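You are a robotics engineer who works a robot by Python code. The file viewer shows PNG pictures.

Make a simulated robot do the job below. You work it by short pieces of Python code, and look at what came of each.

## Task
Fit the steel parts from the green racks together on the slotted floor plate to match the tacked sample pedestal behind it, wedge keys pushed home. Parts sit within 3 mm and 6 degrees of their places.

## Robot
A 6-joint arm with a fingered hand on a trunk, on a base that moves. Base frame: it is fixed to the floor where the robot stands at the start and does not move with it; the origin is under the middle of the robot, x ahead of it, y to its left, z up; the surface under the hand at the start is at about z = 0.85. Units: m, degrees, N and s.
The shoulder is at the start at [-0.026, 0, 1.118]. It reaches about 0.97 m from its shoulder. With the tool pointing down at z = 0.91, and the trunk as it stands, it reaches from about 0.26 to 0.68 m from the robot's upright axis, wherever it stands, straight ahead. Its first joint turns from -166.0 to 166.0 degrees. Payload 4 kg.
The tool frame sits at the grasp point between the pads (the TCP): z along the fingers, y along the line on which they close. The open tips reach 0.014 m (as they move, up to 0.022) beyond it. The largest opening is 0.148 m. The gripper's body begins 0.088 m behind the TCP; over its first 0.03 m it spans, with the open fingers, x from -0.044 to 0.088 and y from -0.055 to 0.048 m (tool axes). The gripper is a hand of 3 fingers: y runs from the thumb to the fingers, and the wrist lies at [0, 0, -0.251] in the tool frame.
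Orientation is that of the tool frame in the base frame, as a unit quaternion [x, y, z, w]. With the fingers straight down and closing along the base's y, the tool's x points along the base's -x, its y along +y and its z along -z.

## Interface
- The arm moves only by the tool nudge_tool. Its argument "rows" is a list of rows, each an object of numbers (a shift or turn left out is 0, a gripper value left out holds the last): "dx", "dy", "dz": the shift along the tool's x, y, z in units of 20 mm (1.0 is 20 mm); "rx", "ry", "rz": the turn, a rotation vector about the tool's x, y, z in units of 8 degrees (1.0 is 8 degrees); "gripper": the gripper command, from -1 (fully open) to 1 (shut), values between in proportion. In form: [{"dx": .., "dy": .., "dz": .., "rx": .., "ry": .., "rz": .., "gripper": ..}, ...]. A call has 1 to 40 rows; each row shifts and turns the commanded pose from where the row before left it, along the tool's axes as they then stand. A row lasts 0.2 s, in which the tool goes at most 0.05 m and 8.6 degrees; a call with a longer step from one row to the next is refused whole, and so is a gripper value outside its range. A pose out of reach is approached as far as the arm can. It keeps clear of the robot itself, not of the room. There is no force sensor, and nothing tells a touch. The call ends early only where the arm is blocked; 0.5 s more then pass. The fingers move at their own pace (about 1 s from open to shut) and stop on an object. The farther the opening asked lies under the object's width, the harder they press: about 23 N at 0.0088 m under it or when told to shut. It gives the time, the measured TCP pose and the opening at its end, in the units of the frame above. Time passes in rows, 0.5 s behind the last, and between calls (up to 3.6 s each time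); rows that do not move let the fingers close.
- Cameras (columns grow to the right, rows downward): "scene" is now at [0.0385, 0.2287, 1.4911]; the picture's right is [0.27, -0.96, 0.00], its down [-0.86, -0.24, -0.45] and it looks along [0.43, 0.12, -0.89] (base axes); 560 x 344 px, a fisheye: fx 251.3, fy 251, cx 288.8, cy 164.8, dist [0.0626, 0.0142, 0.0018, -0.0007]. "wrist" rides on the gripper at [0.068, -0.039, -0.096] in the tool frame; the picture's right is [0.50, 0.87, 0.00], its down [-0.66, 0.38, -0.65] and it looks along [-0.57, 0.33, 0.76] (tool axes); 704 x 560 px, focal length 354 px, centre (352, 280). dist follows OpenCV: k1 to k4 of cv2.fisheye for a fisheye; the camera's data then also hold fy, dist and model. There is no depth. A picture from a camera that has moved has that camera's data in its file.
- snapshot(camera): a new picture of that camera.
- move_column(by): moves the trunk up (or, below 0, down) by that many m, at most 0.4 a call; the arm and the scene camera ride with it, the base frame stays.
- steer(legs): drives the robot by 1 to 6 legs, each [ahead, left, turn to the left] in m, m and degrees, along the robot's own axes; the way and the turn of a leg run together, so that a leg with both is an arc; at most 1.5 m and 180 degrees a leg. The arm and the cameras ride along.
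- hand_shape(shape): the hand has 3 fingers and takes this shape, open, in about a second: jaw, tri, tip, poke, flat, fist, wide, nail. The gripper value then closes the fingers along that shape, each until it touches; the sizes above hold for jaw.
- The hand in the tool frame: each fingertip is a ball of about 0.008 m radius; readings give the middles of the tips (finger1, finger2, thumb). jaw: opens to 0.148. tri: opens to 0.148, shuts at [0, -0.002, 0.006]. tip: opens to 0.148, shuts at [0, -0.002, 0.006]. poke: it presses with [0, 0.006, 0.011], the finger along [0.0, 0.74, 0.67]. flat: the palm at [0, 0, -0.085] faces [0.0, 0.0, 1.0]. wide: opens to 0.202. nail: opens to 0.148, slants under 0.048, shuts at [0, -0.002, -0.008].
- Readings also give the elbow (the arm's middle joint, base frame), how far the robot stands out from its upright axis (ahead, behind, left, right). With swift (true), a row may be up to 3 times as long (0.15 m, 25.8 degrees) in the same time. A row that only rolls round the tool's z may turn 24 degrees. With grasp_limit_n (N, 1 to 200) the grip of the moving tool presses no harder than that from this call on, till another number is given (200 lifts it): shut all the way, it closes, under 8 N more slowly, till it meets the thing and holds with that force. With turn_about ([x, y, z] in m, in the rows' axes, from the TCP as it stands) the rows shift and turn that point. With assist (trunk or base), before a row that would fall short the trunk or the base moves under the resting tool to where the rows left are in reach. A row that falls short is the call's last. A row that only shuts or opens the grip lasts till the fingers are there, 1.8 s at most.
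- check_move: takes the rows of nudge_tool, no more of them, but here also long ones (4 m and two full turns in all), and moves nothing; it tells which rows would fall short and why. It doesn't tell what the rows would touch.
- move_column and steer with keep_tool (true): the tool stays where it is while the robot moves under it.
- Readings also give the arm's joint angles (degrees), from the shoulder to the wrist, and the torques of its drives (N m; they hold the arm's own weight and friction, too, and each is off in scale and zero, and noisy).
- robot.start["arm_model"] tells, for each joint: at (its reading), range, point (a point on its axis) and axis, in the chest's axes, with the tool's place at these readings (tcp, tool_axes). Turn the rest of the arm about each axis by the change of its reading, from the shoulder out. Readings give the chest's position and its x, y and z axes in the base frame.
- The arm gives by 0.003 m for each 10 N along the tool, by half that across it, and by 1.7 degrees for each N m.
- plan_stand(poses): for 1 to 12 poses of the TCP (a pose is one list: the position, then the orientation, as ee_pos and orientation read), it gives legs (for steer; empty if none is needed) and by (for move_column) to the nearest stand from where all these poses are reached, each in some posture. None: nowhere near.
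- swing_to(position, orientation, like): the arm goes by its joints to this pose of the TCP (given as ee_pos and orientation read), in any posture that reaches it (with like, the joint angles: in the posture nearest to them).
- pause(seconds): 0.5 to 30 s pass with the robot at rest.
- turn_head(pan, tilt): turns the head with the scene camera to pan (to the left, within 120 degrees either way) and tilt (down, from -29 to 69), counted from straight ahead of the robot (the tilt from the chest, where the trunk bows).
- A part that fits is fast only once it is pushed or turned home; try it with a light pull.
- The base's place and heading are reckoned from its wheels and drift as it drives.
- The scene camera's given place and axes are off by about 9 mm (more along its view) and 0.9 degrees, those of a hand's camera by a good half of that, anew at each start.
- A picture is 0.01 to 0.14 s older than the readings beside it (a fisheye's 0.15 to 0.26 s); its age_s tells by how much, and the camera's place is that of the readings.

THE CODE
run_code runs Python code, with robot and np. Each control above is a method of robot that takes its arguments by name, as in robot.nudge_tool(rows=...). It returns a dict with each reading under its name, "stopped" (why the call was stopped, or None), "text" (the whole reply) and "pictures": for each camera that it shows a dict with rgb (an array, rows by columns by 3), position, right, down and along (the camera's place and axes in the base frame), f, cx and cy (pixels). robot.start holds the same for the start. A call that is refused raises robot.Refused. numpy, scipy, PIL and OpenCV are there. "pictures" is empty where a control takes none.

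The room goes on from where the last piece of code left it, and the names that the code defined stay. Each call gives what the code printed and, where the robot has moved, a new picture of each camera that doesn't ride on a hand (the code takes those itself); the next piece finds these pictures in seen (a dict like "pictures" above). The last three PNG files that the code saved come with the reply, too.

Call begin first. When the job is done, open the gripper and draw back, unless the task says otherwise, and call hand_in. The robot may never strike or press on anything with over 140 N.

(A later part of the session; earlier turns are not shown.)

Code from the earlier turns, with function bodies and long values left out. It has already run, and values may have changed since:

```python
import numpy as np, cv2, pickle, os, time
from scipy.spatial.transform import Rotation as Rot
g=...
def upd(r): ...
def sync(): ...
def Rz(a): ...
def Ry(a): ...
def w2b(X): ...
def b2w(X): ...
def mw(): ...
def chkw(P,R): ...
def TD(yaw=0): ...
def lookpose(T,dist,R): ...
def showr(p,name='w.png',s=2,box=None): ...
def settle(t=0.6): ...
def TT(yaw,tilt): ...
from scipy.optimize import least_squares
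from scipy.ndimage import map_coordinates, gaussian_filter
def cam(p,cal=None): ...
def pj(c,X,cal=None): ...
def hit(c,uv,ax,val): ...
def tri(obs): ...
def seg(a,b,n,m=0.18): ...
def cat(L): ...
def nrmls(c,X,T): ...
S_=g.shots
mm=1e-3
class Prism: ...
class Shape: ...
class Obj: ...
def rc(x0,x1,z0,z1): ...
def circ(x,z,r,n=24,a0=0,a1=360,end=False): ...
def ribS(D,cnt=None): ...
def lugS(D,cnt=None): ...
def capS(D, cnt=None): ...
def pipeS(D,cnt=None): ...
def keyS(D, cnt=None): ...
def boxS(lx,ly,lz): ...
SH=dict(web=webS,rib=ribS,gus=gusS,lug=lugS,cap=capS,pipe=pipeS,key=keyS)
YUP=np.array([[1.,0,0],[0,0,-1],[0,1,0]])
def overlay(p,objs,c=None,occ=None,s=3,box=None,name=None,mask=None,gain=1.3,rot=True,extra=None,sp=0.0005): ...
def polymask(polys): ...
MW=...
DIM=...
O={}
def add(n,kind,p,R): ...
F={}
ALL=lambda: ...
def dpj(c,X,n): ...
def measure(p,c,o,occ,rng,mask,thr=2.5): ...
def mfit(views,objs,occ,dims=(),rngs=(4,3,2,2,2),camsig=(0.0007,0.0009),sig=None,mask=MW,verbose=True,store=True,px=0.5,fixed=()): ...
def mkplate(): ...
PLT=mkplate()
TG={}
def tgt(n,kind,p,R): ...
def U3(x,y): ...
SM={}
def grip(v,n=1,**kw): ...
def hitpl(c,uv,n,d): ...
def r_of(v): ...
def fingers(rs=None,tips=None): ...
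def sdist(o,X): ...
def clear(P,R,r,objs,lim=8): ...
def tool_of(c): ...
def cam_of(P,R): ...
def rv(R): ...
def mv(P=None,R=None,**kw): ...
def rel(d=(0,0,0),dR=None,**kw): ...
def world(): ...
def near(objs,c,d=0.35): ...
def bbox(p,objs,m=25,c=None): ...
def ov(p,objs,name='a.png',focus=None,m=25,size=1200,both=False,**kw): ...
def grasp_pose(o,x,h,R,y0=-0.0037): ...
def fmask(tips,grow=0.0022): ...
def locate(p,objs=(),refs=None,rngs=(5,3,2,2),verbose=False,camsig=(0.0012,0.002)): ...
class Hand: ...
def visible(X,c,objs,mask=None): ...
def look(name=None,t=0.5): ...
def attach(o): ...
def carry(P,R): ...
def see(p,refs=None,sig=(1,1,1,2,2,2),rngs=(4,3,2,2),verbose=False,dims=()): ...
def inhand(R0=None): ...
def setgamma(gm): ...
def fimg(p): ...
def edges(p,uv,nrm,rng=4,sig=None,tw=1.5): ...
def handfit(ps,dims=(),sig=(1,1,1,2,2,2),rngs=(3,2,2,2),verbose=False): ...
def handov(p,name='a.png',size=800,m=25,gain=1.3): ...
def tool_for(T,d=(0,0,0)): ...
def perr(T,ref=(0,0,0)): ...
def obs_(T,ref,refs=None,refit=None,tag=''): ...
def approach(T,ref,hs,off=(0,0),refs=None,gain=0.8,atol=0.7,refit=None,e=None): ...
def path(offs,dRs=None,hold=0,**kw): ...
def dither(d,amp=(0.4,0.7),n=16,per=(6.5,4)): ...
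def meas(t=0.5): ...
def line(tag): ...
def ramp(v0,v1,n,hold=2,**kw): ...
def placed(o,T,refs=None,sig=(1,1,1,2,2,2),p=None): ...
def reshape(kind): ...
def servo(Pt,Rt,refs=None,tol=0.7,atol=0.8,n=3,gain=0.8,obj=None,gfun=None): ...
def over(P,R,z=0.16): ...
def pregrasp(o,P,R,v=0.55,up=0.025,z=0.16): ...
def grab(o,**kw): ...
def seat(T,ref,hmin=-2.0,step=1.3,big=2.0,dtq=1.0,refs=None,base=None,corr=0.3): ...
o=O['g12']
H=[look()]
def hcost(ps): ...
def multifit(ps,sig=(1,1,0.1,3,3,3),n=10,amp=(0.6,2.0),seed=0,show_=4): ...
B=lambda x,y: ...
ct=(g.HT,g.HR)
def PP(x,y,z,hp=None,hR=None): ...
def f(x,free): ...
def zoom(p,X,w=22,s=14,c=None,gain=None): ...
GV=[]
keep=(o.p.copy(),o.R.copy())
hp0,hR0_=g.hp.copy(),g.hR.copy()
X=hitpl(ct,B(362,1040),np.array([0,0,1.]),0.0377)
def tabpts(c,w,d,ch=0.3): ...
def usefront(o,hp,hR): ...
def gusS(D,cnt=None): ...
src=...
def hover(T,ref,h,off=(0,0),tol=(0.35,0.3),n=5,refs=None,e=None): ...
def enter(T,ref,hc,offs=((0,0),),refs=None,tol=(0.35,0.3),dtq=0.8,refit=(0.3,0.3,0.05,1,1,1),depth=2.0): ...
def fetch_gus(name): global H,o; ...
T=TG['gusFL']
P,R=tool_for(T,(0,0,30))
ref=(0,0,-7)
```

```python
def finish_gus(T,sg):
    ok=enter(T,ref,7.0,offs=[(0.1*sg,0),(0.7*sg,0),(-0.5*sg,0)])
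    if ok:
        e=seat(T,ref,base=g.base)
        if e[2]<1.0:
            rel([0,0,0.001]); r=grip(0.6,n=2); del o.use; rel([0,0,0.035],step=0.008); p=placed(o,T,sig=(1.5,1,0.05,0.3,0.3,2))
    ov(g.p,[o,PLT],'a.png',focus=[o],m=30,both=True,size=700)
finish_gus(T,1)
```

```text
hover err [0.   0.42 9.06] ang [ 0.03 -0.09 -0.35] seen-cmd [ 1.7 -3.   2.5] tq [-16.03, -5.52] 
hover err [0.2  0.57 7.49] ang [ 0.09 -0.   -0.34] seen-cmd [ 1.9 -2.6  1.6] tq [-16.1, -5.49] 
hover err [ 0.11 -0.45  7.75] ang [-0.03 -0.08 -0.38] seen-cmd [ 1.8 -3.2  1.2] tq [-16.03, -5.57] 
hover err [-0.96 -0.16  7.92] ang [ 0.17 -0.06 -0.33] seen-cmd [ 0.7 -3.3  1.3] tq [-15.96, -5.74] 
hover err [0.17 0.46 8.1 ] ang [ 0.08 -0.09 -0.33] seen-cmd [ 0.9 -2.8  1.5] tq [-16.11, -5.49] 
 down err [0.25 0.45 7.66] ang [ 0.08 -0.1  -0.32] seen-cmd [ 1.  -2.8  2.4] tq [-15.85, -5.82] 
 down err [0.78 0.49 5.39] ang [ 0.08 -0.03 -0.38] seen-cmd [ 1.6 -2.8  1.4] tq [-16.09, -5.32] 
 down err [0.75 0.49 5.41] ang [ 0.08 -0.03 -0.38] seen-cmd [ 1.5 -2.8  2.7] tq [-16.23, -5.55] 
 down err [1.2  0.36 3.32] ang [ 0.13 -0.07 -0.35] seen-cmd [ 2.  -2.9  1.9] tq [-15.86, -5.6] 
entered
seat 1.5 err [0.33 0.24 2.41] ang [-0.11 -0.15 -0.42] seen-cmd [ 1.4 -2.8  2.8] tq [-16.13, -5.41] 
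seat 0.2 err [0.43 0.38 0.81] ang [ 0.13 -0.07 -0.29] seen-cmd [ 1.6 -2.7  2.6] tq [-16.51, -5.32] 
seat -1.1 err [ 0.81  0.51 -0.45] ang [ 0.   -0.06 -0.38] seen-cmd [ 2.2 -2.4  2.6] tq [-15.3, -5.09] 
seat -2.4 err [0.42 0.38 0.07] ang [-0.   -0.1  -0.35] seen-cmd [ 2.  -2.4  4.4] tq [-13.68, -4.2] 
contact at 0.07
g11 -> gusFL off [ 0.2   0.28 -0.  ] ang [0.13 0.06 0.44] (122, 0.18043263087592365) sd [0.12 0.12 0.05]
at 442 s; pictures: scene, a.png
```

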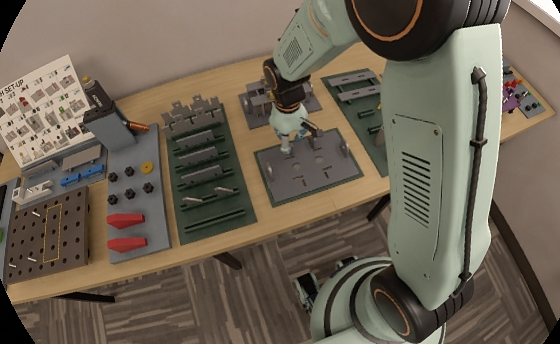

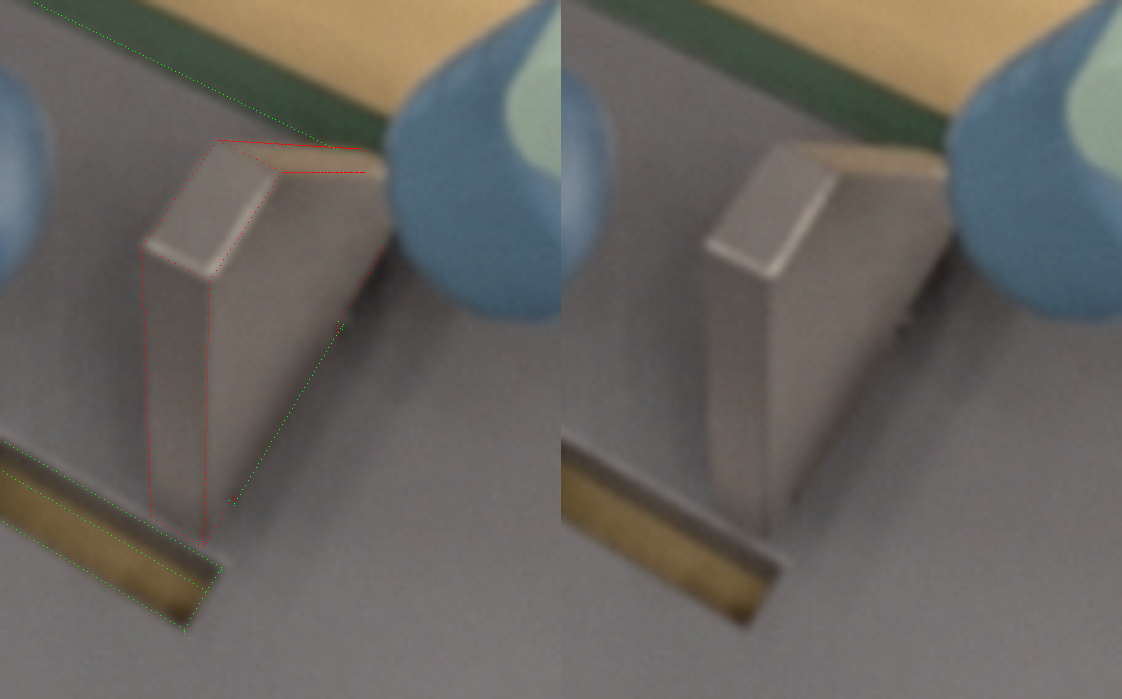

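```python
def bring_gus(T,yaw):
    over(T.p,TD(yaw),0.13); H.append(look()); handfit(H[1:],sig=(1,1,0.05,2,2,2)); print(inhand())
    P,R=tool_for(T,(0,0,30)); a_=rv(R@TD(yaw).T); print(a_,clear(*tool_for(T),r_of(0.6),[q for q in world() if q is not o])); assert abs(a_).max()<8
    t=chkw(tool_for(T)[0],R); assert t.startswith('every'),t
    mv(P+[0,0,0.03],R); mv(P,R)
    return approach(T,ref,[18,12,9.5])
fetch_gus('g22'); T=TG['gusNR']; e,a=bring_gus(T,-180)
ov(g.p,[o,PLT],'c.png',focus=[o],m=30,both=True,size=700);
finish_gus(T,-1)
```

```text
clear {'g22': (np.float64(3.9), 'f2', 0)}
 servo 0 [-1.5  0.3  0.1] [ 0.29 -0.31  0.19] cam shift [-0.9  0.2 -0.6]
 servo 1 [-0.6 -0.2 -0.1] [ 0.28 -0.37  0.18] cam shift [-0.1 -0.6 -1.2]
 servo 0 [-0.5 -0.5 -1. ] [ 0.44 -0.18  0.13] cam shift [-1.8  0.7 -0.2]
 servo 1 [ 0.7 -0.7 -1.2] [ 0.17 -0.41  0.04] cam shift [-0.2 -0.3 -0.7]
 servo 2 [-0.3 -0.3 -0.2] [ 0.17 -0.32  0.06] cam shift [-1.3  0.2  0.4]
grab w 0.0071 [[0.0067, 0.0048, 0.0038], [-0.0054, 0.0048, 0.0056], [-0.001, -0.013, 0.0064]] hp before [-3.21 -3.13 32.24] [-3.37 -3.35 31.9 ]
120.7 in hand [-3.   -2.2  31.77] [-0.89  0.35 -2.94] n199 r0.33 sd [0.11 0.15 0.1 ]
120.3 in hand [-3.01 -2.23 31.77] [-0.9   0.35 -2.77] n198 r0.32 sd [0.11 0.14 0.1 ]
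119.9 in hand [-3.02 -2.27 31.78] [-0.88  0.35 -2.63] n198 r0.32 sd [0.11 0.14 0.1 ]
in hand [-3.16 -2.1  31.79] [-0.87  0.17 -2.87] n196 r0.39 sd [0.1  0.13 0.05]
[ 1.1761  0.4231 -2.938 ] {}
start err [ 1.15  0.95 31.35] ang [-0.1  -0.05 -0.14] seen-cmd [ 1.7 -2.   2.5] tq [-12.06, -4.86] 
h=18.0 err [ 0.38  0.34 17.7 ] ang [-0.11 -0.04 -0.12] seen-cmd [ 1.9 -1.8  2.2] tq [-12.07, -4.63] 
h=12.0 err [-0.9  -0.29 12.46] ang [-0.1  -0.12 -0.13] seen-cmd [ 0.8 -2.2  2.6] tq [-12.13, -4.74] 
h=9.5 err [0.4  0.35 9.22] ang [-0.11 -0.05 -0.15] seen-cmd [ 1.5 -1.8  2.3] tq [-12.44, -4.46] 
hover err [0.42 0.35 9.22] ang [-0.12 -0.05 -0.15] seen-cmd [ 1.8 -1.5  3.2] tq [-12.28, -4.47] 
hover err [-0.86 -0.31  8.  ] ang [-0.08 -0.08 -0.13] seen-cmd [ 0.9 -2.   2.8] tq [-12.32, -4.7] 
hover err [ 0.14 -0.67  7.82] ang [-0.04  0.03 -0.15] seen-cmd [ 1.4 -2.6  2.6] tq [-12.4, -4.39] 
hover err [ 0.13 -0.65  7.81] ang [-0.04  0.03 -0.15] seen-cmd [ 1.6 -3.   2.6] tq [-12.33, -4.55] 
hover err [0.52 0.37 7.51] ang [-0.12 -0.09 -0.19] seen-cmd [ 2.1 -2.4  2.3] tq [-12.35, -4.47] 
 down err [-0.31  0.65  6.04] ang [-0.14 -0.03 -0.16] seen-cmd [ 1.3 -2.1  2.1] tq [-12.22, -4.58] 
 down err [-0.42 -0.15  4.69] ang [-0.07 -0.1  -0.12] seen-cmd [ 1.1 -3.   2.1] tq [-12.44, -4.54] 
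entered
seat 2.7 err [-0.1   0.19  3.43] ang [-0.16  0.01 -0.11] seen-cmd [ 1.4 -2.6  2.8] tq [-12.54, -4.36] 
seat 1.4 err [0.17 0.51 2.03] ang [-0.19  0.01 -0.15] seen-cmd [ 1.6 -2.2  2.7] tq [-12.44, -4.54] 
seat 0.1 err [0.1  0.16 0.68] ang [-0.17 -0.09 -0.13] seen-cmd [ 1.5 -2.4  2.7] tq [-12.72, -4.42] 
seat -1.2 err [ 0.1   0.04 -0.51] ang [-0.19 -0.08 -0.16] seen-cmd [ 1.6 -2.5  2.8] tq [-12.79, -4.32] 
seat -2.5 err [ 0.03 -0.15 -1.54] ang [-0.15 -0.08 -0.14] seen-cmd [ 1.5 -2.7  3. ] tq [-12.29, -4.14] 
g22 -> gusNR off [ 0.56  0.73 -0.  ] ang [ 0.02 -0.1  -2.2 ] (116, 0.14471618627555927) sd [0.14 0.14 0.05]
at 488 s; pictures: scene, b.png, c.png, a.png
```

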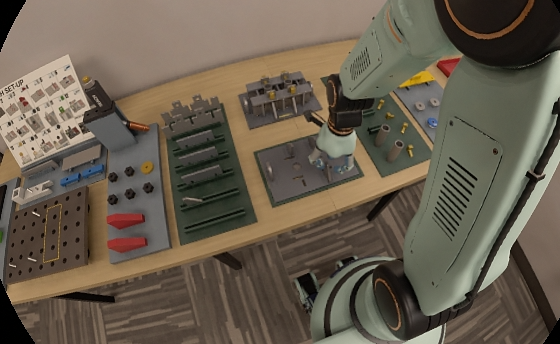

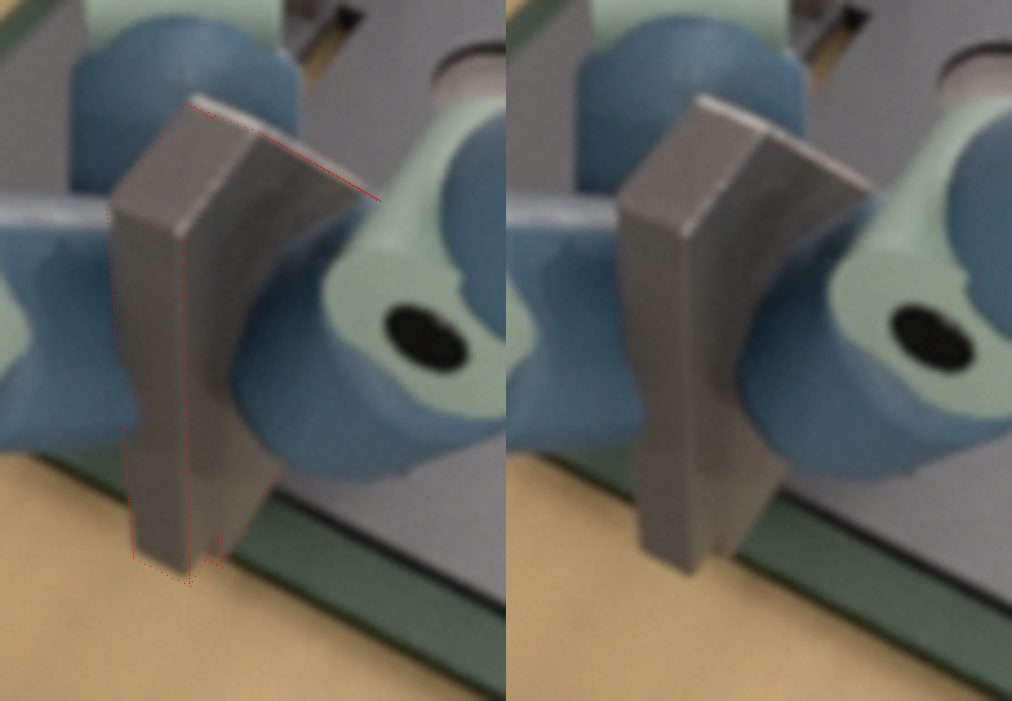

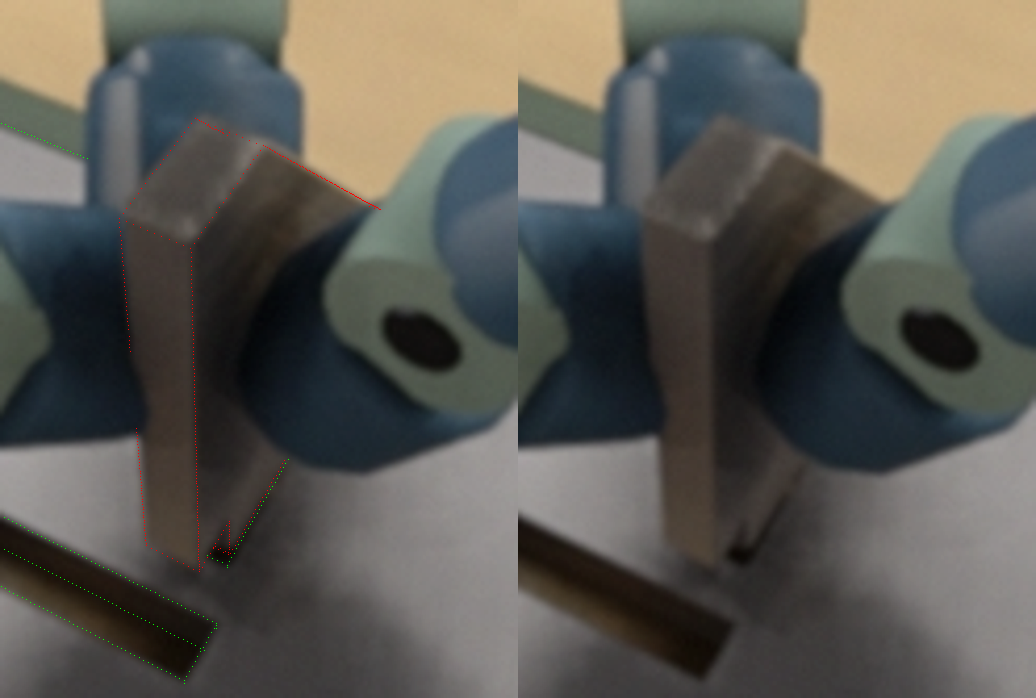

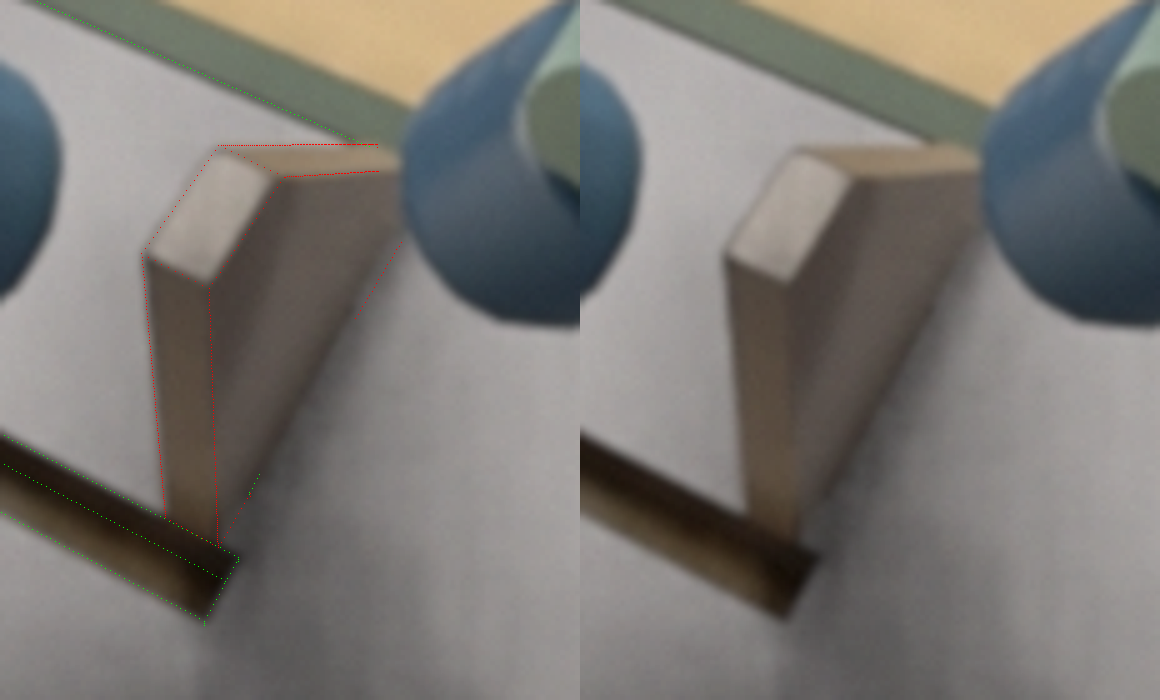

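```python
fetch_gus('g21'); T=TG['gusNL']; e,a=bring_gus(T,-180)
ov(g.p,[o,PLT],'c.png',focus=[o],m=30,both=True,size=700);
finish_gus(T,-1)
```

```text
clear {'g21': (np.float64(3.9), 'f2', 0)}
 servo 0 [-1.7  1.1 -0.5] [ 0.04 -0.03  0.27] cam shift [-1.  -0.4 -1.1]
 servo 1 [-0.6 -0.4  0.5] [0.06 0.04 0.31] cam shift [-1.7 -0.8 -1.2]
 servo 0 [ 0.2 -1.2 -0.2] [ 0.18 -0.01  0.34] cam shift [-0.6  0.5 -1.3]
 servo 1 [ 1.1 -0.7 -2.4] [-0.    0.54  0.32] cam shift [-2.1  0.6  0.5]
 servo 2 [-0.9  0.3  2.5] [0.16 0.03 0.33] cam shift [ 0.4 -0.3 -1.9]
 servo 3 [-0.9  0.3  0.4] [0.19 0.01 0.33] cam shift [-1.1  0.6 -1. ]
grab w 0.0047 [[0.0049, 0.0045, 0.0051], [-0.0047, 0.0042, 0.0053], [-0.0002, -0.0117, 0.0061]] hp before [-2.61 -3.86 31.6 ] [-3.14 -3.7  31.35]
140.5 in hand [-2.69 -2.97 31.11] [-1.47  0.55  0.34] n190 r0.13 sd [0.09 0.12 0.1 ]
140.5 in hand [-2.7  -2.97 31.11] [-1.47  0.54  0.32] n190 r0.13 sd [0.09 0.12 0.1 ]
139.6 in hand [-2.7  -2.97 31.12] [-1.47  0.54  0.32] n190 r0.13 sd [0.09 0.12 0.1 ]
in hand [-2.75 -2.78 31.11] [-1.53  0.37 -0.29] n194 r0.21 sd [0.08 0.12 0.05]
[ 1.557   0.6396 -0.721 ] {}
start err [ 0.01  1.55 30.98] ang [-0.12  0.14 -0.45] seen-cmd [ 0.7 -1.4  2.1] tq [-11.96, -4.95] 
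h=18.0 err [ 0.64  0.7  19.17] ang [-0.13  0.02 -0.45] seen-cmd [ 1.2 -1.   3.3] tq [-12.31, -4.83] 
h=12.0 err [-0.67 -0.33 11.41] ang [-0.15 -0.05 -0.42] seen-cmd [ 0.4 -1.5  2.7] tq [-12.45, -4.6] 
h=9.5 err [ 0.16 -0.02  9.68] ang [-0.16  0.13 -0.41] seen-cmd [ 0.8 -1.4  2.8] tq [-12.44, -4.5] 
hover err [0.2  0.04 8.23] ang [-0.2  -0.07 -0.42] seen-cmd [ 0.9 -1.3  2.6] tq [-12.37, -4.49] 
 down err [-0.29  0.28  7.04] ang [-0.14  0.05 -0.47] seen-cmd [ 0.5 -1.1  2.7] tq [-12.39, -4.44] 
 down err [-0.3   0.33  5.91] ang [-0.13  0.09 -0.46] seen-cmd [ 0.5 -1.1  2.9] tq [-12.72, -4.48] 
 down err [-0.26  0.3   4.71] ang [-0.15  0.17 -0.47] seen-cmd [ 0.6 -1.1  3. ] tq [-12.76, -4.33] 
entered
seat 2.7 err [ 0.33 -0.67  2.33] ang [-0.1   0.02 -0.44] seen-cmd [ 1.  -2.   2.6] tq [-12.51, -4.43] 
seat 1.4 err [ 0.33 -0.59  1.11] ang [-0.1   0.03 -0.44] seen-cmd [ 1.1 -2.1  2.7] tq [-12.84, -4.3] 
seat 0.1 err [ 0.35 -0.51  0.23] ang [-0.1   0.07 -0.46] seen-cmd [ 1.3 -2.2  3.1] tq [-12.33, -4.11] 
seat -1.2 err [0.47 0.34 0.16] ang [-0.13  0.11 -0.47] seen-cmd [ 1.5 -1.5  4.4] tq [-11.83, -4.14] 
seat -2.5 err [ 0.44  0.23 -0.09] ang [-0.11  0.06 -0.47] seen-cmd [ 1.6 -1.5  5.4] tq [-10.76, -3.62] 
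contact at -0.09
g21 -> gusNL off [ 0.54  0.9  -0.  ] ang [-0.    0.03 -2.03] (100, 0.20269460323717653) sd [0.16 0.18 0.05]
at 533 s; pictures: scene, b.png, c.png, a.png
```

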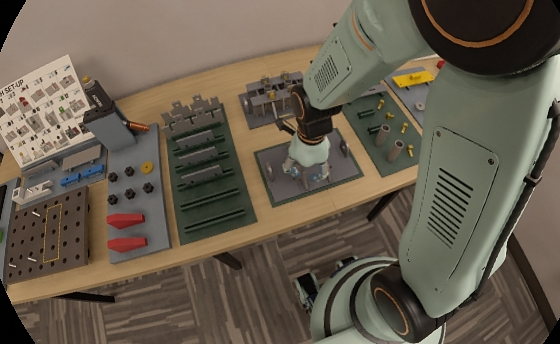

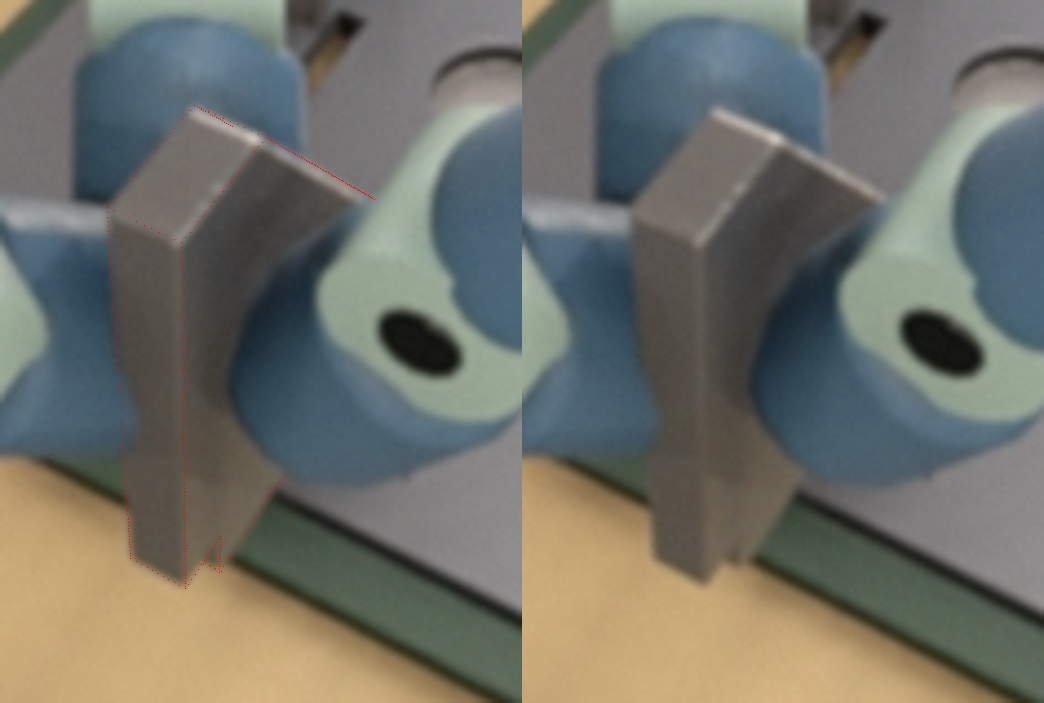

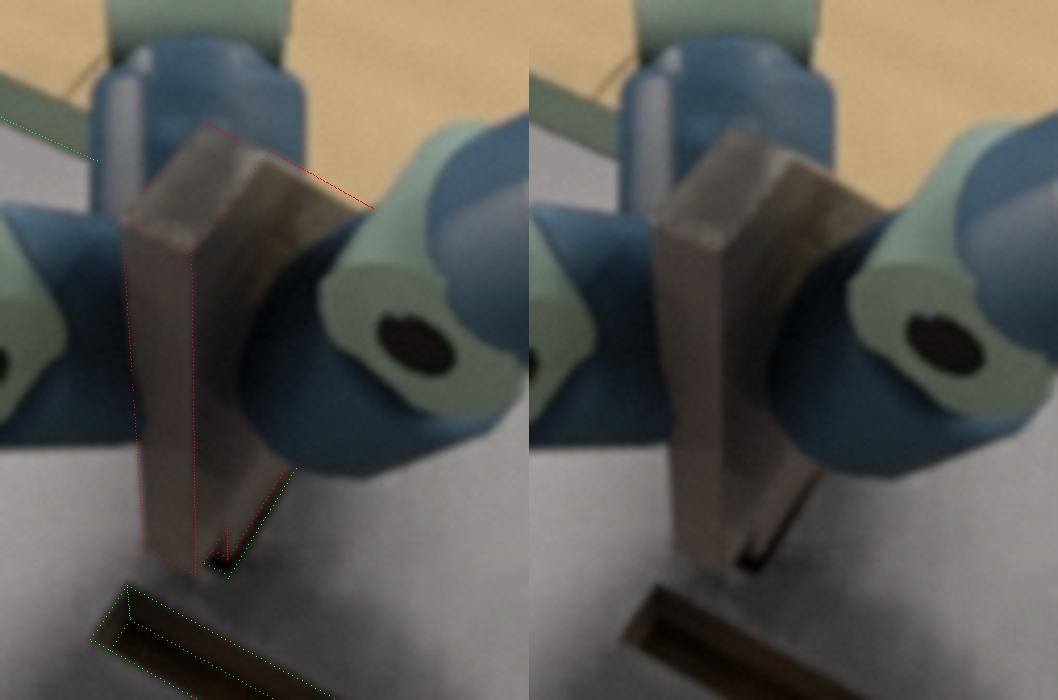

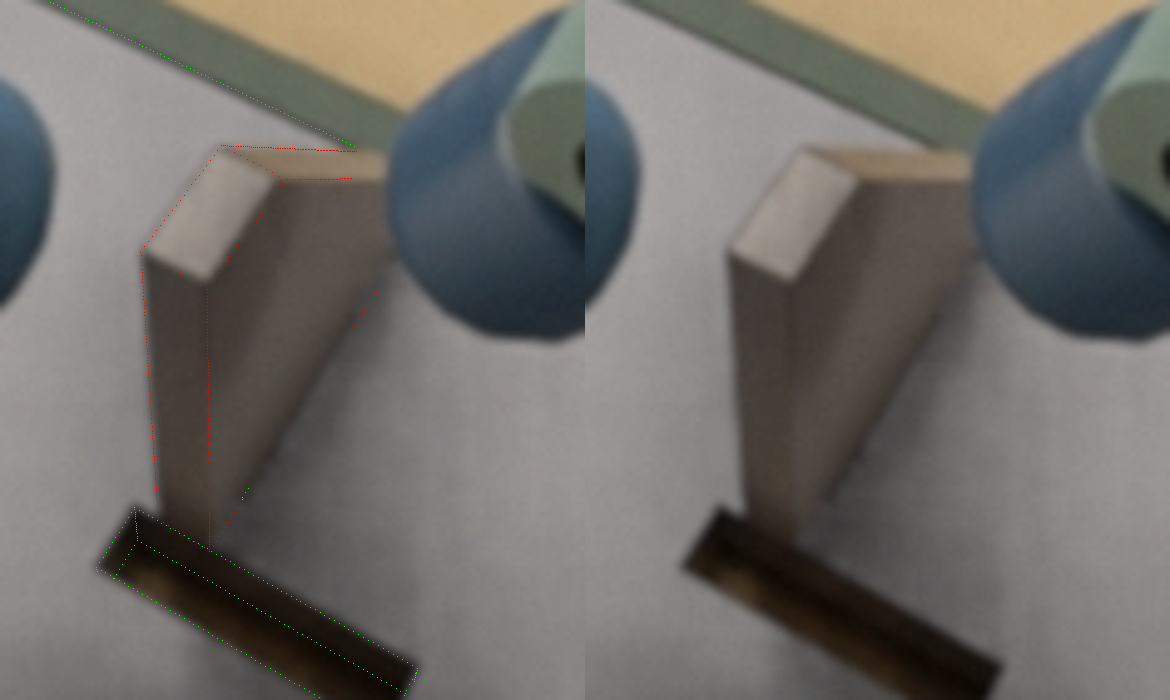

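```python
over([0,0.12],TD(-90),0.17)
q90=list(Rot.from_matrix(g.W@TD(-90)).as_quat())
for n,P in (('webA',[0.245,0.3,0.058]),('webAup',[0.245,0.3,0.15]),('webB',[0.31,0.3,0.058]),('webBup',[0.31,0.3,0.15]),('cap1',[0.21,-0.3,0.02]),('cap2',[0.29,-0.3,0.02])):
    print(n,chkw(P,TD(-90)).split('\n')[0][:330]); print('   ',robot.plan_stand(poses=[list(w2b(P))+q90])['text'].replace('\n',' '))
print(g.last['stands out'],g.last['robot x, y, heading'],b2w(list(g.last['robot x, y, heading'][:2])+[0]))
p=S_['c12']; showr(p,'a.png',1.5)
```

```text
webA every row is in reach
    legs: [[0.15, 0.075, 0.0]] by: -0.1
webAup would fall short: row 4 (row 4: the arm is stretched; short by 0.006 m and 0.0 degrees; no clear posture reaches the last pose from here; it does with the base 0.1 m ahead and 0.0 to the left; it does with the tool turned by [12.0, -9.0, 0.0] degrees about the base axes; with assist the robot looks for a place from which the row
    legs: [[0.075, 0.15, 0.0]] by: 0.0
webB would fall short: row 4 (row 4: the arm is stretched; short by 0.056 m and 0.0 degrees; no clear posture reaches the last pose from here; it does with the base 0.2 m ahead and 0.0 to the left; it does with the tool turned by [24.0, -18.0, 0.0] degrees about the base axes; with assist the robot looks for a place from which the ro
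    legs: [[0.225, 0.075, 0.0]] by: -0.2
webBup would fall short: row 4 (row 4: the arm is stretched; short by 0.066 m and 0.0 degrees; no clear posture reaches the last pose from here; it does with the base 0.2 m ahead and 0.0 to the left; it does with the tool turned by [24.0, -18.0, 0.0] degrees about the base axes; with assist the robot looks for a place from which the ro
    legs: [[0.225, 0.075, 0.0]] by: -0.2
cap1 every row is in reach
    legs: [[0.075, -0.075, 0.0]] by: 0.0
cap2 would fall short: row 6 (row 6: the arm is stretched; short by 0.035 m and 0.0 degrees; no clear posture reaches the last pose from here; it does with the base 0.1 m ahead and 0.0 to the left; it does with the tool turned by [4.0, -30.0, 0.0] degrees about the base axes; with assist the robot looks for a place from which the row
    legs: [[0.15, -0.15, 0.0]] by: -0.1
[0.432, 0.282, 0.35, 0.26] [0.1434, 0.1467, 8.0] [-0.3763 -0.0054 -0.8569]
at 537 s; pictures: scene, a.png
```

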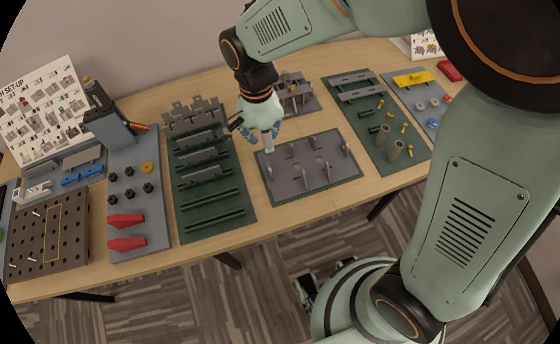

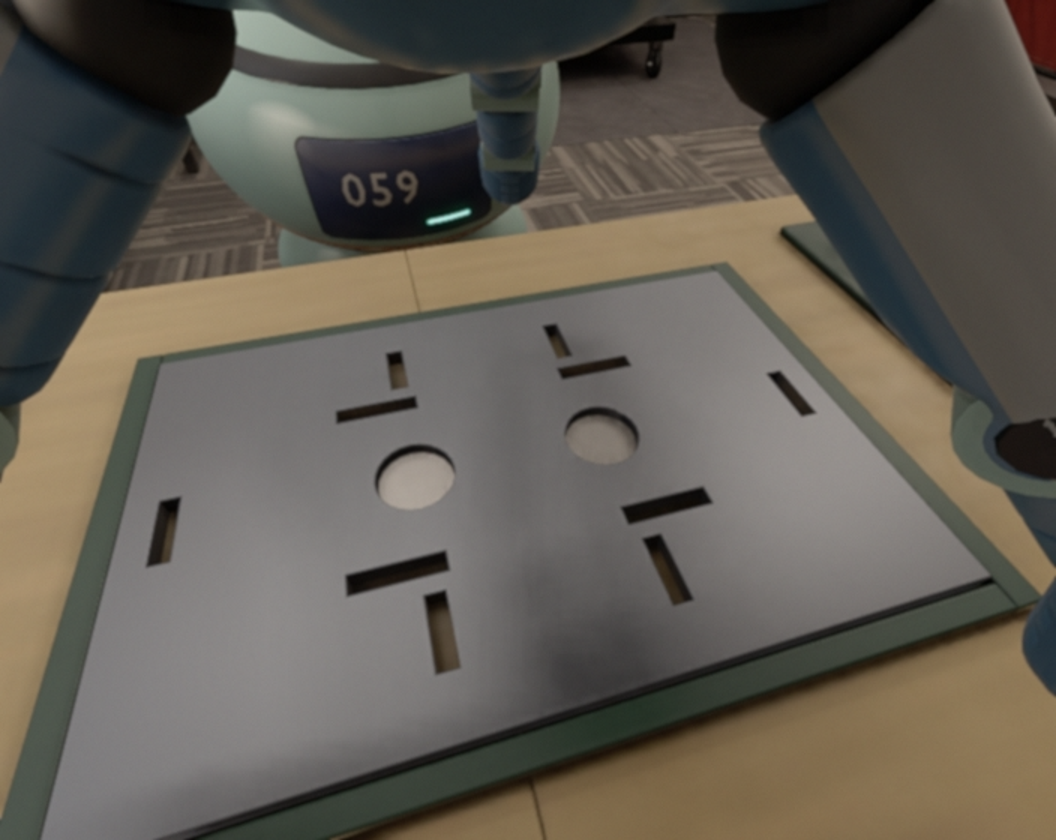

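```python
def lamp(n):
    im=S_[n]['rgb'].astype(int); m=(im[...,1]>190)&(im[...,0]<im[...,1]-35)&(im[...,2]>150); ys,xs=np.where(m); return np.array([xs.mean(),ys.mean()]),len(xs)
L=[(n,)+lamp(n) for n in ('c11','c12','c13','c14','pl6','pl7')]; print(L)
X,r=tri([(cam(S_[n]),uv) for n,uv,k in L if k>10]); print(X,r)
print('edge',hit(cam(S_['c12']),[[703.5-300/1.5,559.5-263/1.5],[703.5-700/1.5,559.5-211/1.5]],2,-0.008))
print('059',hit(cam(S_['c12']),[[703.5-380/1.5,559.5-186/1.5]],1,-0.03))
```

```text
[('c11', array([214.72  , 386.9467]), 75), ('c12', array([404.7759, 414.5   ]), 58), ('c13', array([521.3387, 372.871 ]), 62), ('c14', array([215.2203, 361.5932]), 59), ('pl6', array([181.6512, 352.0465]), 43), ('pl7', array([337.0625, 395.2812]), 32)]
[-0.3151  0.0246 -0.0745] [array([0.4, 0.2]), array([-0.3, -0.2]), array([ 0.5, -0. ]), array([0.4, 0. ]), array([-0. , -0.1]), array([-0.6,  0.1])]
edge [[-0.1627 -0.0765 -0.008 ]
 [-0.1572  0.1606 -0.008 ]]
059 [[ 4.1717 -0.03    1.989 ]]
at 537 s; pictures: none, as the robot has not moved
```

```python
src=r'''
def reframe(ps):
    """shift the work frame so that the given camera poses agree with the fitted ones"""
    dR=Rot.from_matrix(np.array([cam(p)[1]@cam(p,g.cal)[1].T for p in ps])).mean().as_matrix()
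    yaw=rv(dR)[2]; print('rot',np.round(rv(dR),2)); dR=Rz(yaw)
    t=np.array([cam(p)[0]-dR@cam(p,g.cal)[0] for p in ps]); print('t',np.round(t*1000,1)); t=t.mean(0)
    g.W=g.W@dR.T; g.O=g.O-g.W@t
    b=np.array([tool_of(cam(p))[0]-b2w(p['cp']) for p in ps]); print('seen-cmd',np.round(b*1000,1)); g.bias=b.mean(0)
def coarse(p,refs,amp=0.012,st=0.003):
    """search the camera's sideways shift for the best edge score"""
    c0=cam(p,g.cal); occ=near(world(),c0); P=[];Tn=[]
    for q in refs:
        X,T=q.pts(); k=visible(X,c0,occ,p['mask'])&getattr(q,'use',True); P.append(X[k]);Tn.append(T[k])
    X=np.vstack(P);T=np.vstack(Tn); gr=gaussian_filter(p['rgb'].astype(float).mean(2),1.0); gy,gx=np.gradient(gr); best=[]
    for a in np.arange(-amp,amp+1e-9,st/3):
        for b in np.arange(-amp,amp+1e-9,st/3):
            uv,n=nrmls((c0[0]+[a,b,0],c0[1]),X,T); s=abs(map_coordinates(gx,uv.T[::-1],order=1)*n[:,0]+map_coordinates(gy,uv.T[::-1],order=1)*n[:,1])
            best.append((np.sqrt(s).mean(),a,b))
    best.sort(reverse=True); p['fix']=(c0[0]+[best[0][1],best[0][2],0],c0[1]); return best[0]
'''
open('h21.py','w').write(src); exec(src)
r=upd(robot.steer(legs=[[0.0,0.2,0],[0.05,0,0]])); print(r['stopped'],r['robot x, y, heading'],b2w(list(r['robot x, y, heading'][:2])+[0]),r['chest position']); settle(1); sync()
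def relocate(yaws=(-90,-150,-40)):
    ps=[]
    for y in yaws:
        P,R=lookpose([0,0,0],0.31,TD(y)); P=P+0.03*(R@[0.5,-0.3,0])*-1
        mv(P,R,astep=8); p=look(t=1); print(coarse(p,[PLT])); p['keep']=True; locate(p,[],[PLT],camsig=(0.003,0.01),verbose=True); p['keep']=False; ps.append(p)
    reframe(ps); return ps
ps=relocate(); ov(ps[0],near(world(),cam(ps[0])),focus=[PLT],m=10);
```

```text
None [0.1656, 0.3599, 7.8] [-0.3219  0.2019 -0.8569] [0.111, 0.3483, 1.1222]
(np.float64(2.3584605131476253), np.float64(0.0010000000000000113), np.float64(-0.0019999999999999914))
n 83 med 0.15

(np.float64(3.0704546102790005), np.float64(-0.0019999999999999914), np.float64(-0.0029999999999999923))
n 79 med 0.1

(np.float64(2.5798662841716684), np.float64(0.002000000000000012), np.float64(-0.0029999999999999923))
n 98 med 0.33

rot [ 0.   -0.05  0.17]
t [[ 0.2 -1.5  0.3]
 [-1.2 -2.1  0.4]
 [ 0.8 -4.6  0.5]]
seen-cmd [[-0.4  0.6  0.3]
 [ 1.2  0.6 -1.2]
 [ 1.5 -2.   0.6]]
at 552 s; pictures: scene, a.png
```

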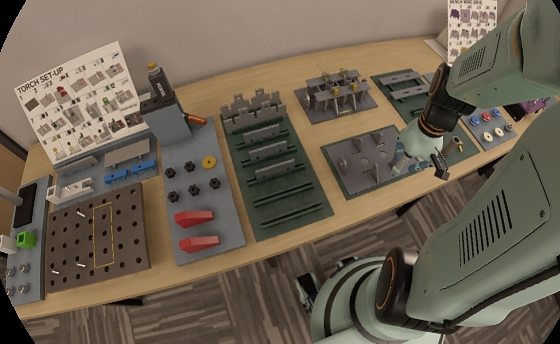

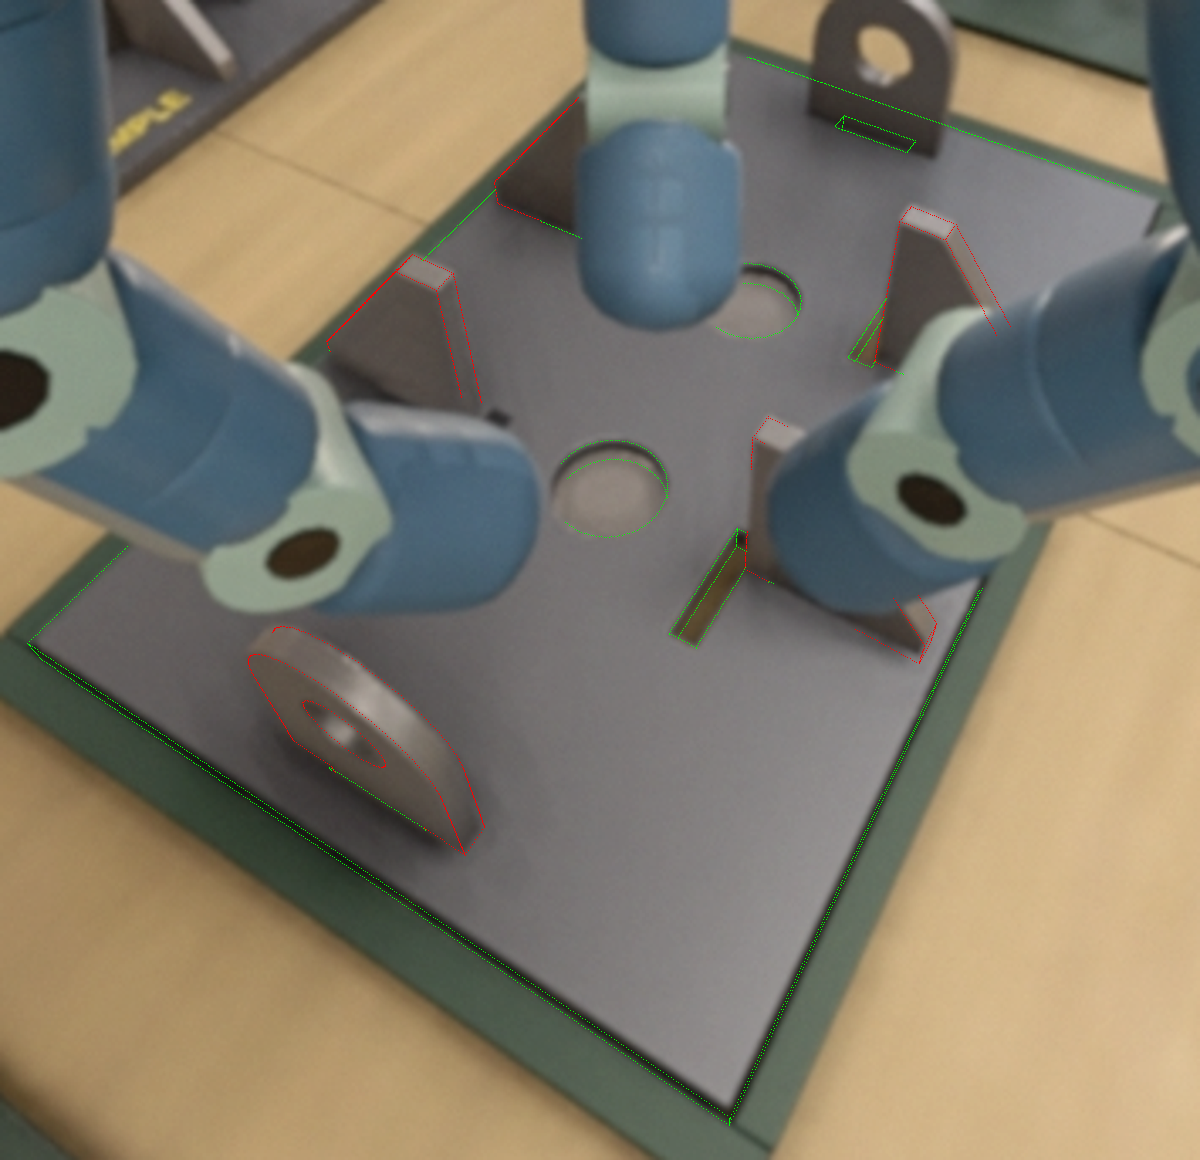

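```python
src=r'''
def near(objs,c,d=0.45): return [o for o in objs if np.linalg.norm(o.p-c[0])<d]
class Lines:
    def __init__(s,L,sp=4.0):
        s.L=np.array(L,float)*mm; s.prs=[]; Q=[seg(l[0],l[1],int(np.linalg.norm(l[1]-l[0])/(sp*mm)),0.03) for l in s.L]; s.X,s.T=cat(Q)
def fitline(a,b,views,zfix=None,rngs=(5,3,2)):
    a=np.array(a,float)*mm; b=np.array(b,float)*mm; t=(b-a)/np.linalg.norm(b-a); s_=np.cross(t,[0,0,1.]); x=np.zeros(3)
    fr=np.linspace(0.05,0.95,30)
    mk=lambda x:a+fr[:,None]*(b-a)+s_*(x[0]+x[1]*(fr[:,None]-0.5))+np.array([0,0,1.])*x[2]
    for rng in rngs:
        ob=[]
        for p in views:
            X=mk(x); c_=cam(p); k=visible(X,c_,[],MW)
            uv,n=nrmls(c_,X,np.tile(t,(30,1))); off,st=edges(p,uv,n,rng); ob.append((c_,uv+n*off[:,None],n,k&(st>4)))
        f=lambda x:np.concatenate([((pj(c_,mk(x))-tg)*n).sum(1)[k] for c_,tg,n,k in ob]+[[x[2]*(1e6 if zfix else 1)]])
        s=least_squares(f,x,loss='cauchy',f_scale=0.5,x_scale=1e-3); x=s.x
    A=a+s_*(x[0]-x[1]/2)+[0,0,x[2]]; B_=b+s_*(x[0]+x[1]/2)+[0,0,x[2]]
    print(np.round(A*1000,2),np.round(B_*1000,2),len(s.fun),np.median(abs(s.fun)).round(2)); return A*1000,B_*1000
'''
open('h22.py','w').write(src); exec(src)
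VV=[S_['pl%d'%k] for k in range(9)]+[S_['c%d'%k] for k in (0,10,11,12,13,14,15,16,17,18,19,20)]
EL=[fitline([s_*85,-128,0],[s_*85,128,0],VV,True,(3,2,2)) for s_ in (-1,1)]+[fitline([-83,s_*130,0],[83,s_*130,0],VV,True,(3,2,2)) for s_ in (-1,1)]
print('frame')
FL=[]
for s_ in (-1,1):
    FL.append(fitline([s_*94,-138,-2],[s_*94,138,-2],[p for p in VV if s_*cam(p)[0][0]<0.085]))
    FL.append(fitline([-93,s_*139,-2],[93,s_*139,-2],[p for p in VV if s_*cam(p)[0][1]<0.13]))
```

```text
[ -85.18 -128.      0.  ] [-85.23 128.     0.  ] 614 0.14
[  84.97 -128.      0.  ] [ 84.93 128.     0.  ] 599 0.25
[ -83.   -130.18    0.  ] [  83.   -130.16    0.  ] 569 0.24
[-83.   130.05   0.  ] [ 83.   130.09   0.  ] 537 0.17
frame
[ -94.94 -138.     -2.46] [-95.04 138.    -2.46] 403 0.07
[ -93.   -141.8    -2.27] [  93.   -141.75   -2.27] 506 0.11
[  94.69 -138.     -2.12] [ 94.72 138.    -2.12] 423 0.08
[-93.   141.89  -2.27] [ 93.   141.81  -2.27] 424 0.09
at 552 s; pictures: none, as the robot has not moved
```

```python
src=r'''
def mkplate():
    wu,wv,wl,ww,gu,gv,gl,gw_,lv,ll,lw,pv,pr=g.d*1000; H=[]
    for s in (-1,1):
        for t in (-1,1):
            H.append(rc(s*wu-ww/2,s*wu+ww/2,t*wv-wl/2,t*wv+wl/2)); H.append(rc(s*gu-gl/2,s*gu+gl/2,t*gv-gw_/2,t*gv+gw_/2))
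        H.append(rc(-ll/2,ll/2,s*lv-lw/2,s*lv+lw/2)); H.append(circ(0,s*pv,pr,24))
    sh=Shape([Prism([rc(-85.2,84.95,-130.07,130.17)]+H,8,-8)],sp=3.0)
    o=Obj('plate',sh,[0,0,0],YUP); o.use=(abs(sh.X[:,1])<1e-6); o.col=(0,255,0)
    return o
def world(): return list(O.values())+list(F.values())+[PLT,FRM]+list(SM.values())
'''
open('h23.py','w').write(src); exec(src)
PLT=mkplate(); FRM=Obj('frame',Lines(FL,5.0),[0,0,0],np.eye(3)); FRM.col=(0,255,0)
REF=[PLT,FRM]
def survey(specs,objs,zmin=0.14,T0=(0,0,0.02),dist=0.3,dims=()):
    V=[]
    for y,t in specs:
        P,R=lookpose(T0,dist,TT(y,t)); assert P[2]>zmin,P
        if not chkw(P,R).startswith('every'): print('skip',y,t); continue
        mv(P,R,astep=8); p=look(t=0.8); locate(p,[],REF); V.append(p)
    mfit(V,objs,world(),fixed=REF,rngs=(3,2,2,2),dims=dims); return V
upd(robot.hand_shape(shape='wide')); g.grip=-1
PLACED=[O[n] for n in ('lug1','lug2','g11','g12','g21','g22')]
for q in PLACED: q.sig=(1,1,0.5,0.5,0.5,2)
V=survey([(-30,0),(-75,10),(-120,0),(-165,10),(-210,0)],PLACED)
for q in PLACED: print(q.name,np.round(rv(q.R),1))
ov(V[1],PLACED+REF,focus=[PLT],m=10);
```

```text
n 6563 med 0.22
lug1 [  0.4 116.5   0.3] rot [ 0.4  0.  -0.7] sd [0.15 0.08 0.12] [0.11 0.32 0.13] 572 0.29
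lug2 [   0.5 -116.     0.2] rot [-0.2  0.   0.1] sd [0.13 0.11 0.11] [0.16 0.26 0.2 ] 581 0.26
g11 [55.9 35.4  0.1] rot [-0.  -0.2 -0.1] sd [0.11 0.09 0.12] [0.14 0.16 0.18] 679 0.32
g12 [ 55.4 -35.   -0.6] rot [ 0.5  0.5 -0.7] sd [0.11 0.13 0.13] [0.21 0.16 0.24] 600 0.33
g21 [-55.1  35.4  -0.3] rot [-0.  -0.4  1.3] sd [0.1  0.09 0.12] [0.15 0.15 0.17] 678 0.26
g22 [-54.8 -34.6  -0.6] rot [ 0.3 -0.7  1.9] sd [0.11 0.12 0.12] [0.2  0.16 0.22] 573 0.27

lug1 [ 0.6 -0.2 -1.3]
lug2 [  0.2   0.3 179.9]
g11 [ 0.1 -0.2  0.3]
g12 [0.5 0.4 0.5]
g21 [ -0.5   0.1 179.3]
g22 [ -1.2  -0.6 179.7]
at 565 s; pictures: scene, a.png
```

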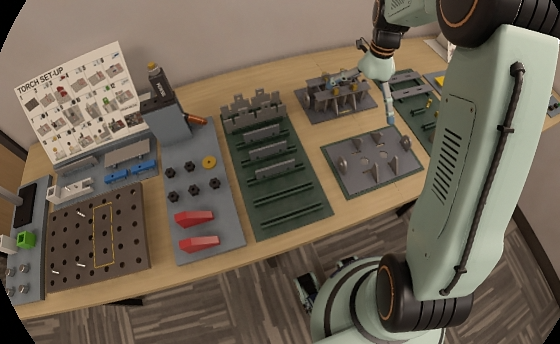

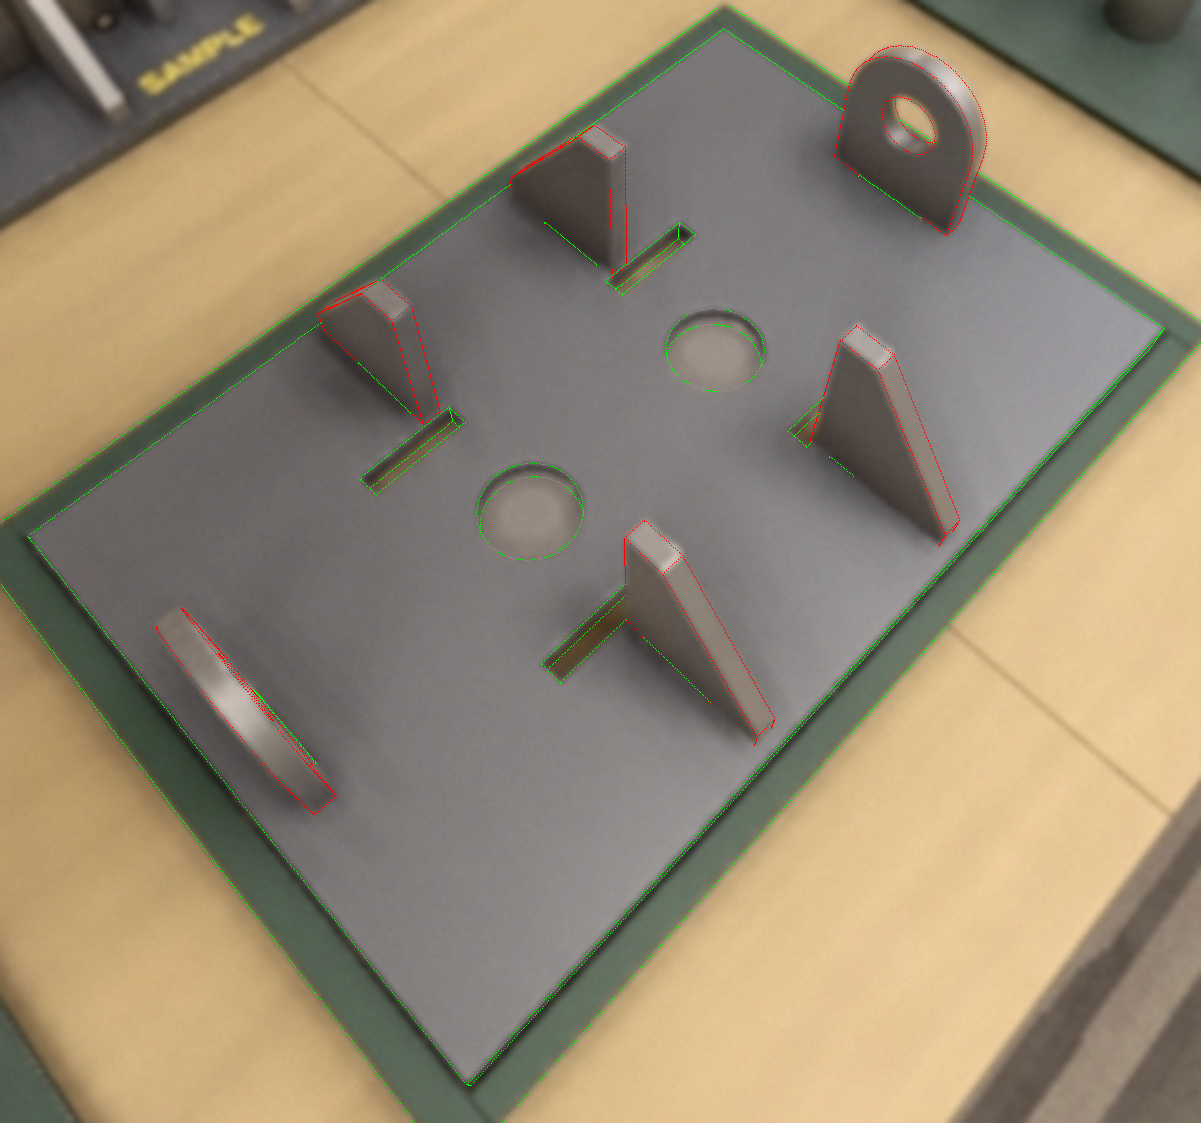

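```python
upd(robot.hand_shape(shape='jaw')); grip(0.6)
over([0,0.1],TD(-150),0.17); over([0.1,0.25],TD(-90),0.17)
o=O['webA']; P,R=grasp_pose(o,0,48,TD(-90),y0=-0.003)
p=pregrasp(o,P,R,v=0.6,up=0.03,z=0.15); ov(p,near(world(),cam(p)),focus=[o],m=30); print(g.last['joint angles'])
```

```text
clear {'webA': (np.float64(3.3), 'f2', 0)}
 servo 0 [-0.2 -0.2  0.3] [ 0.28 -0.05  0.17] cam shift [-0.5  1.6 -1.9]
 servo 0 [-0.7 -0.1  0.9] [ 0.36 -0.23  0.19] cam shift [ 0.8  1.9 -2. ]
 servo 1 [-0.7 -0.1 -0.2] [ 0.35 -0.24  0.19] cam shift [-0.6  1.8 -1.5]
[-11.1, 40.0, 0.0, 78.7, -2.0, 53.6, 11.4]
at 579 s; pictures: scene, a.png
```

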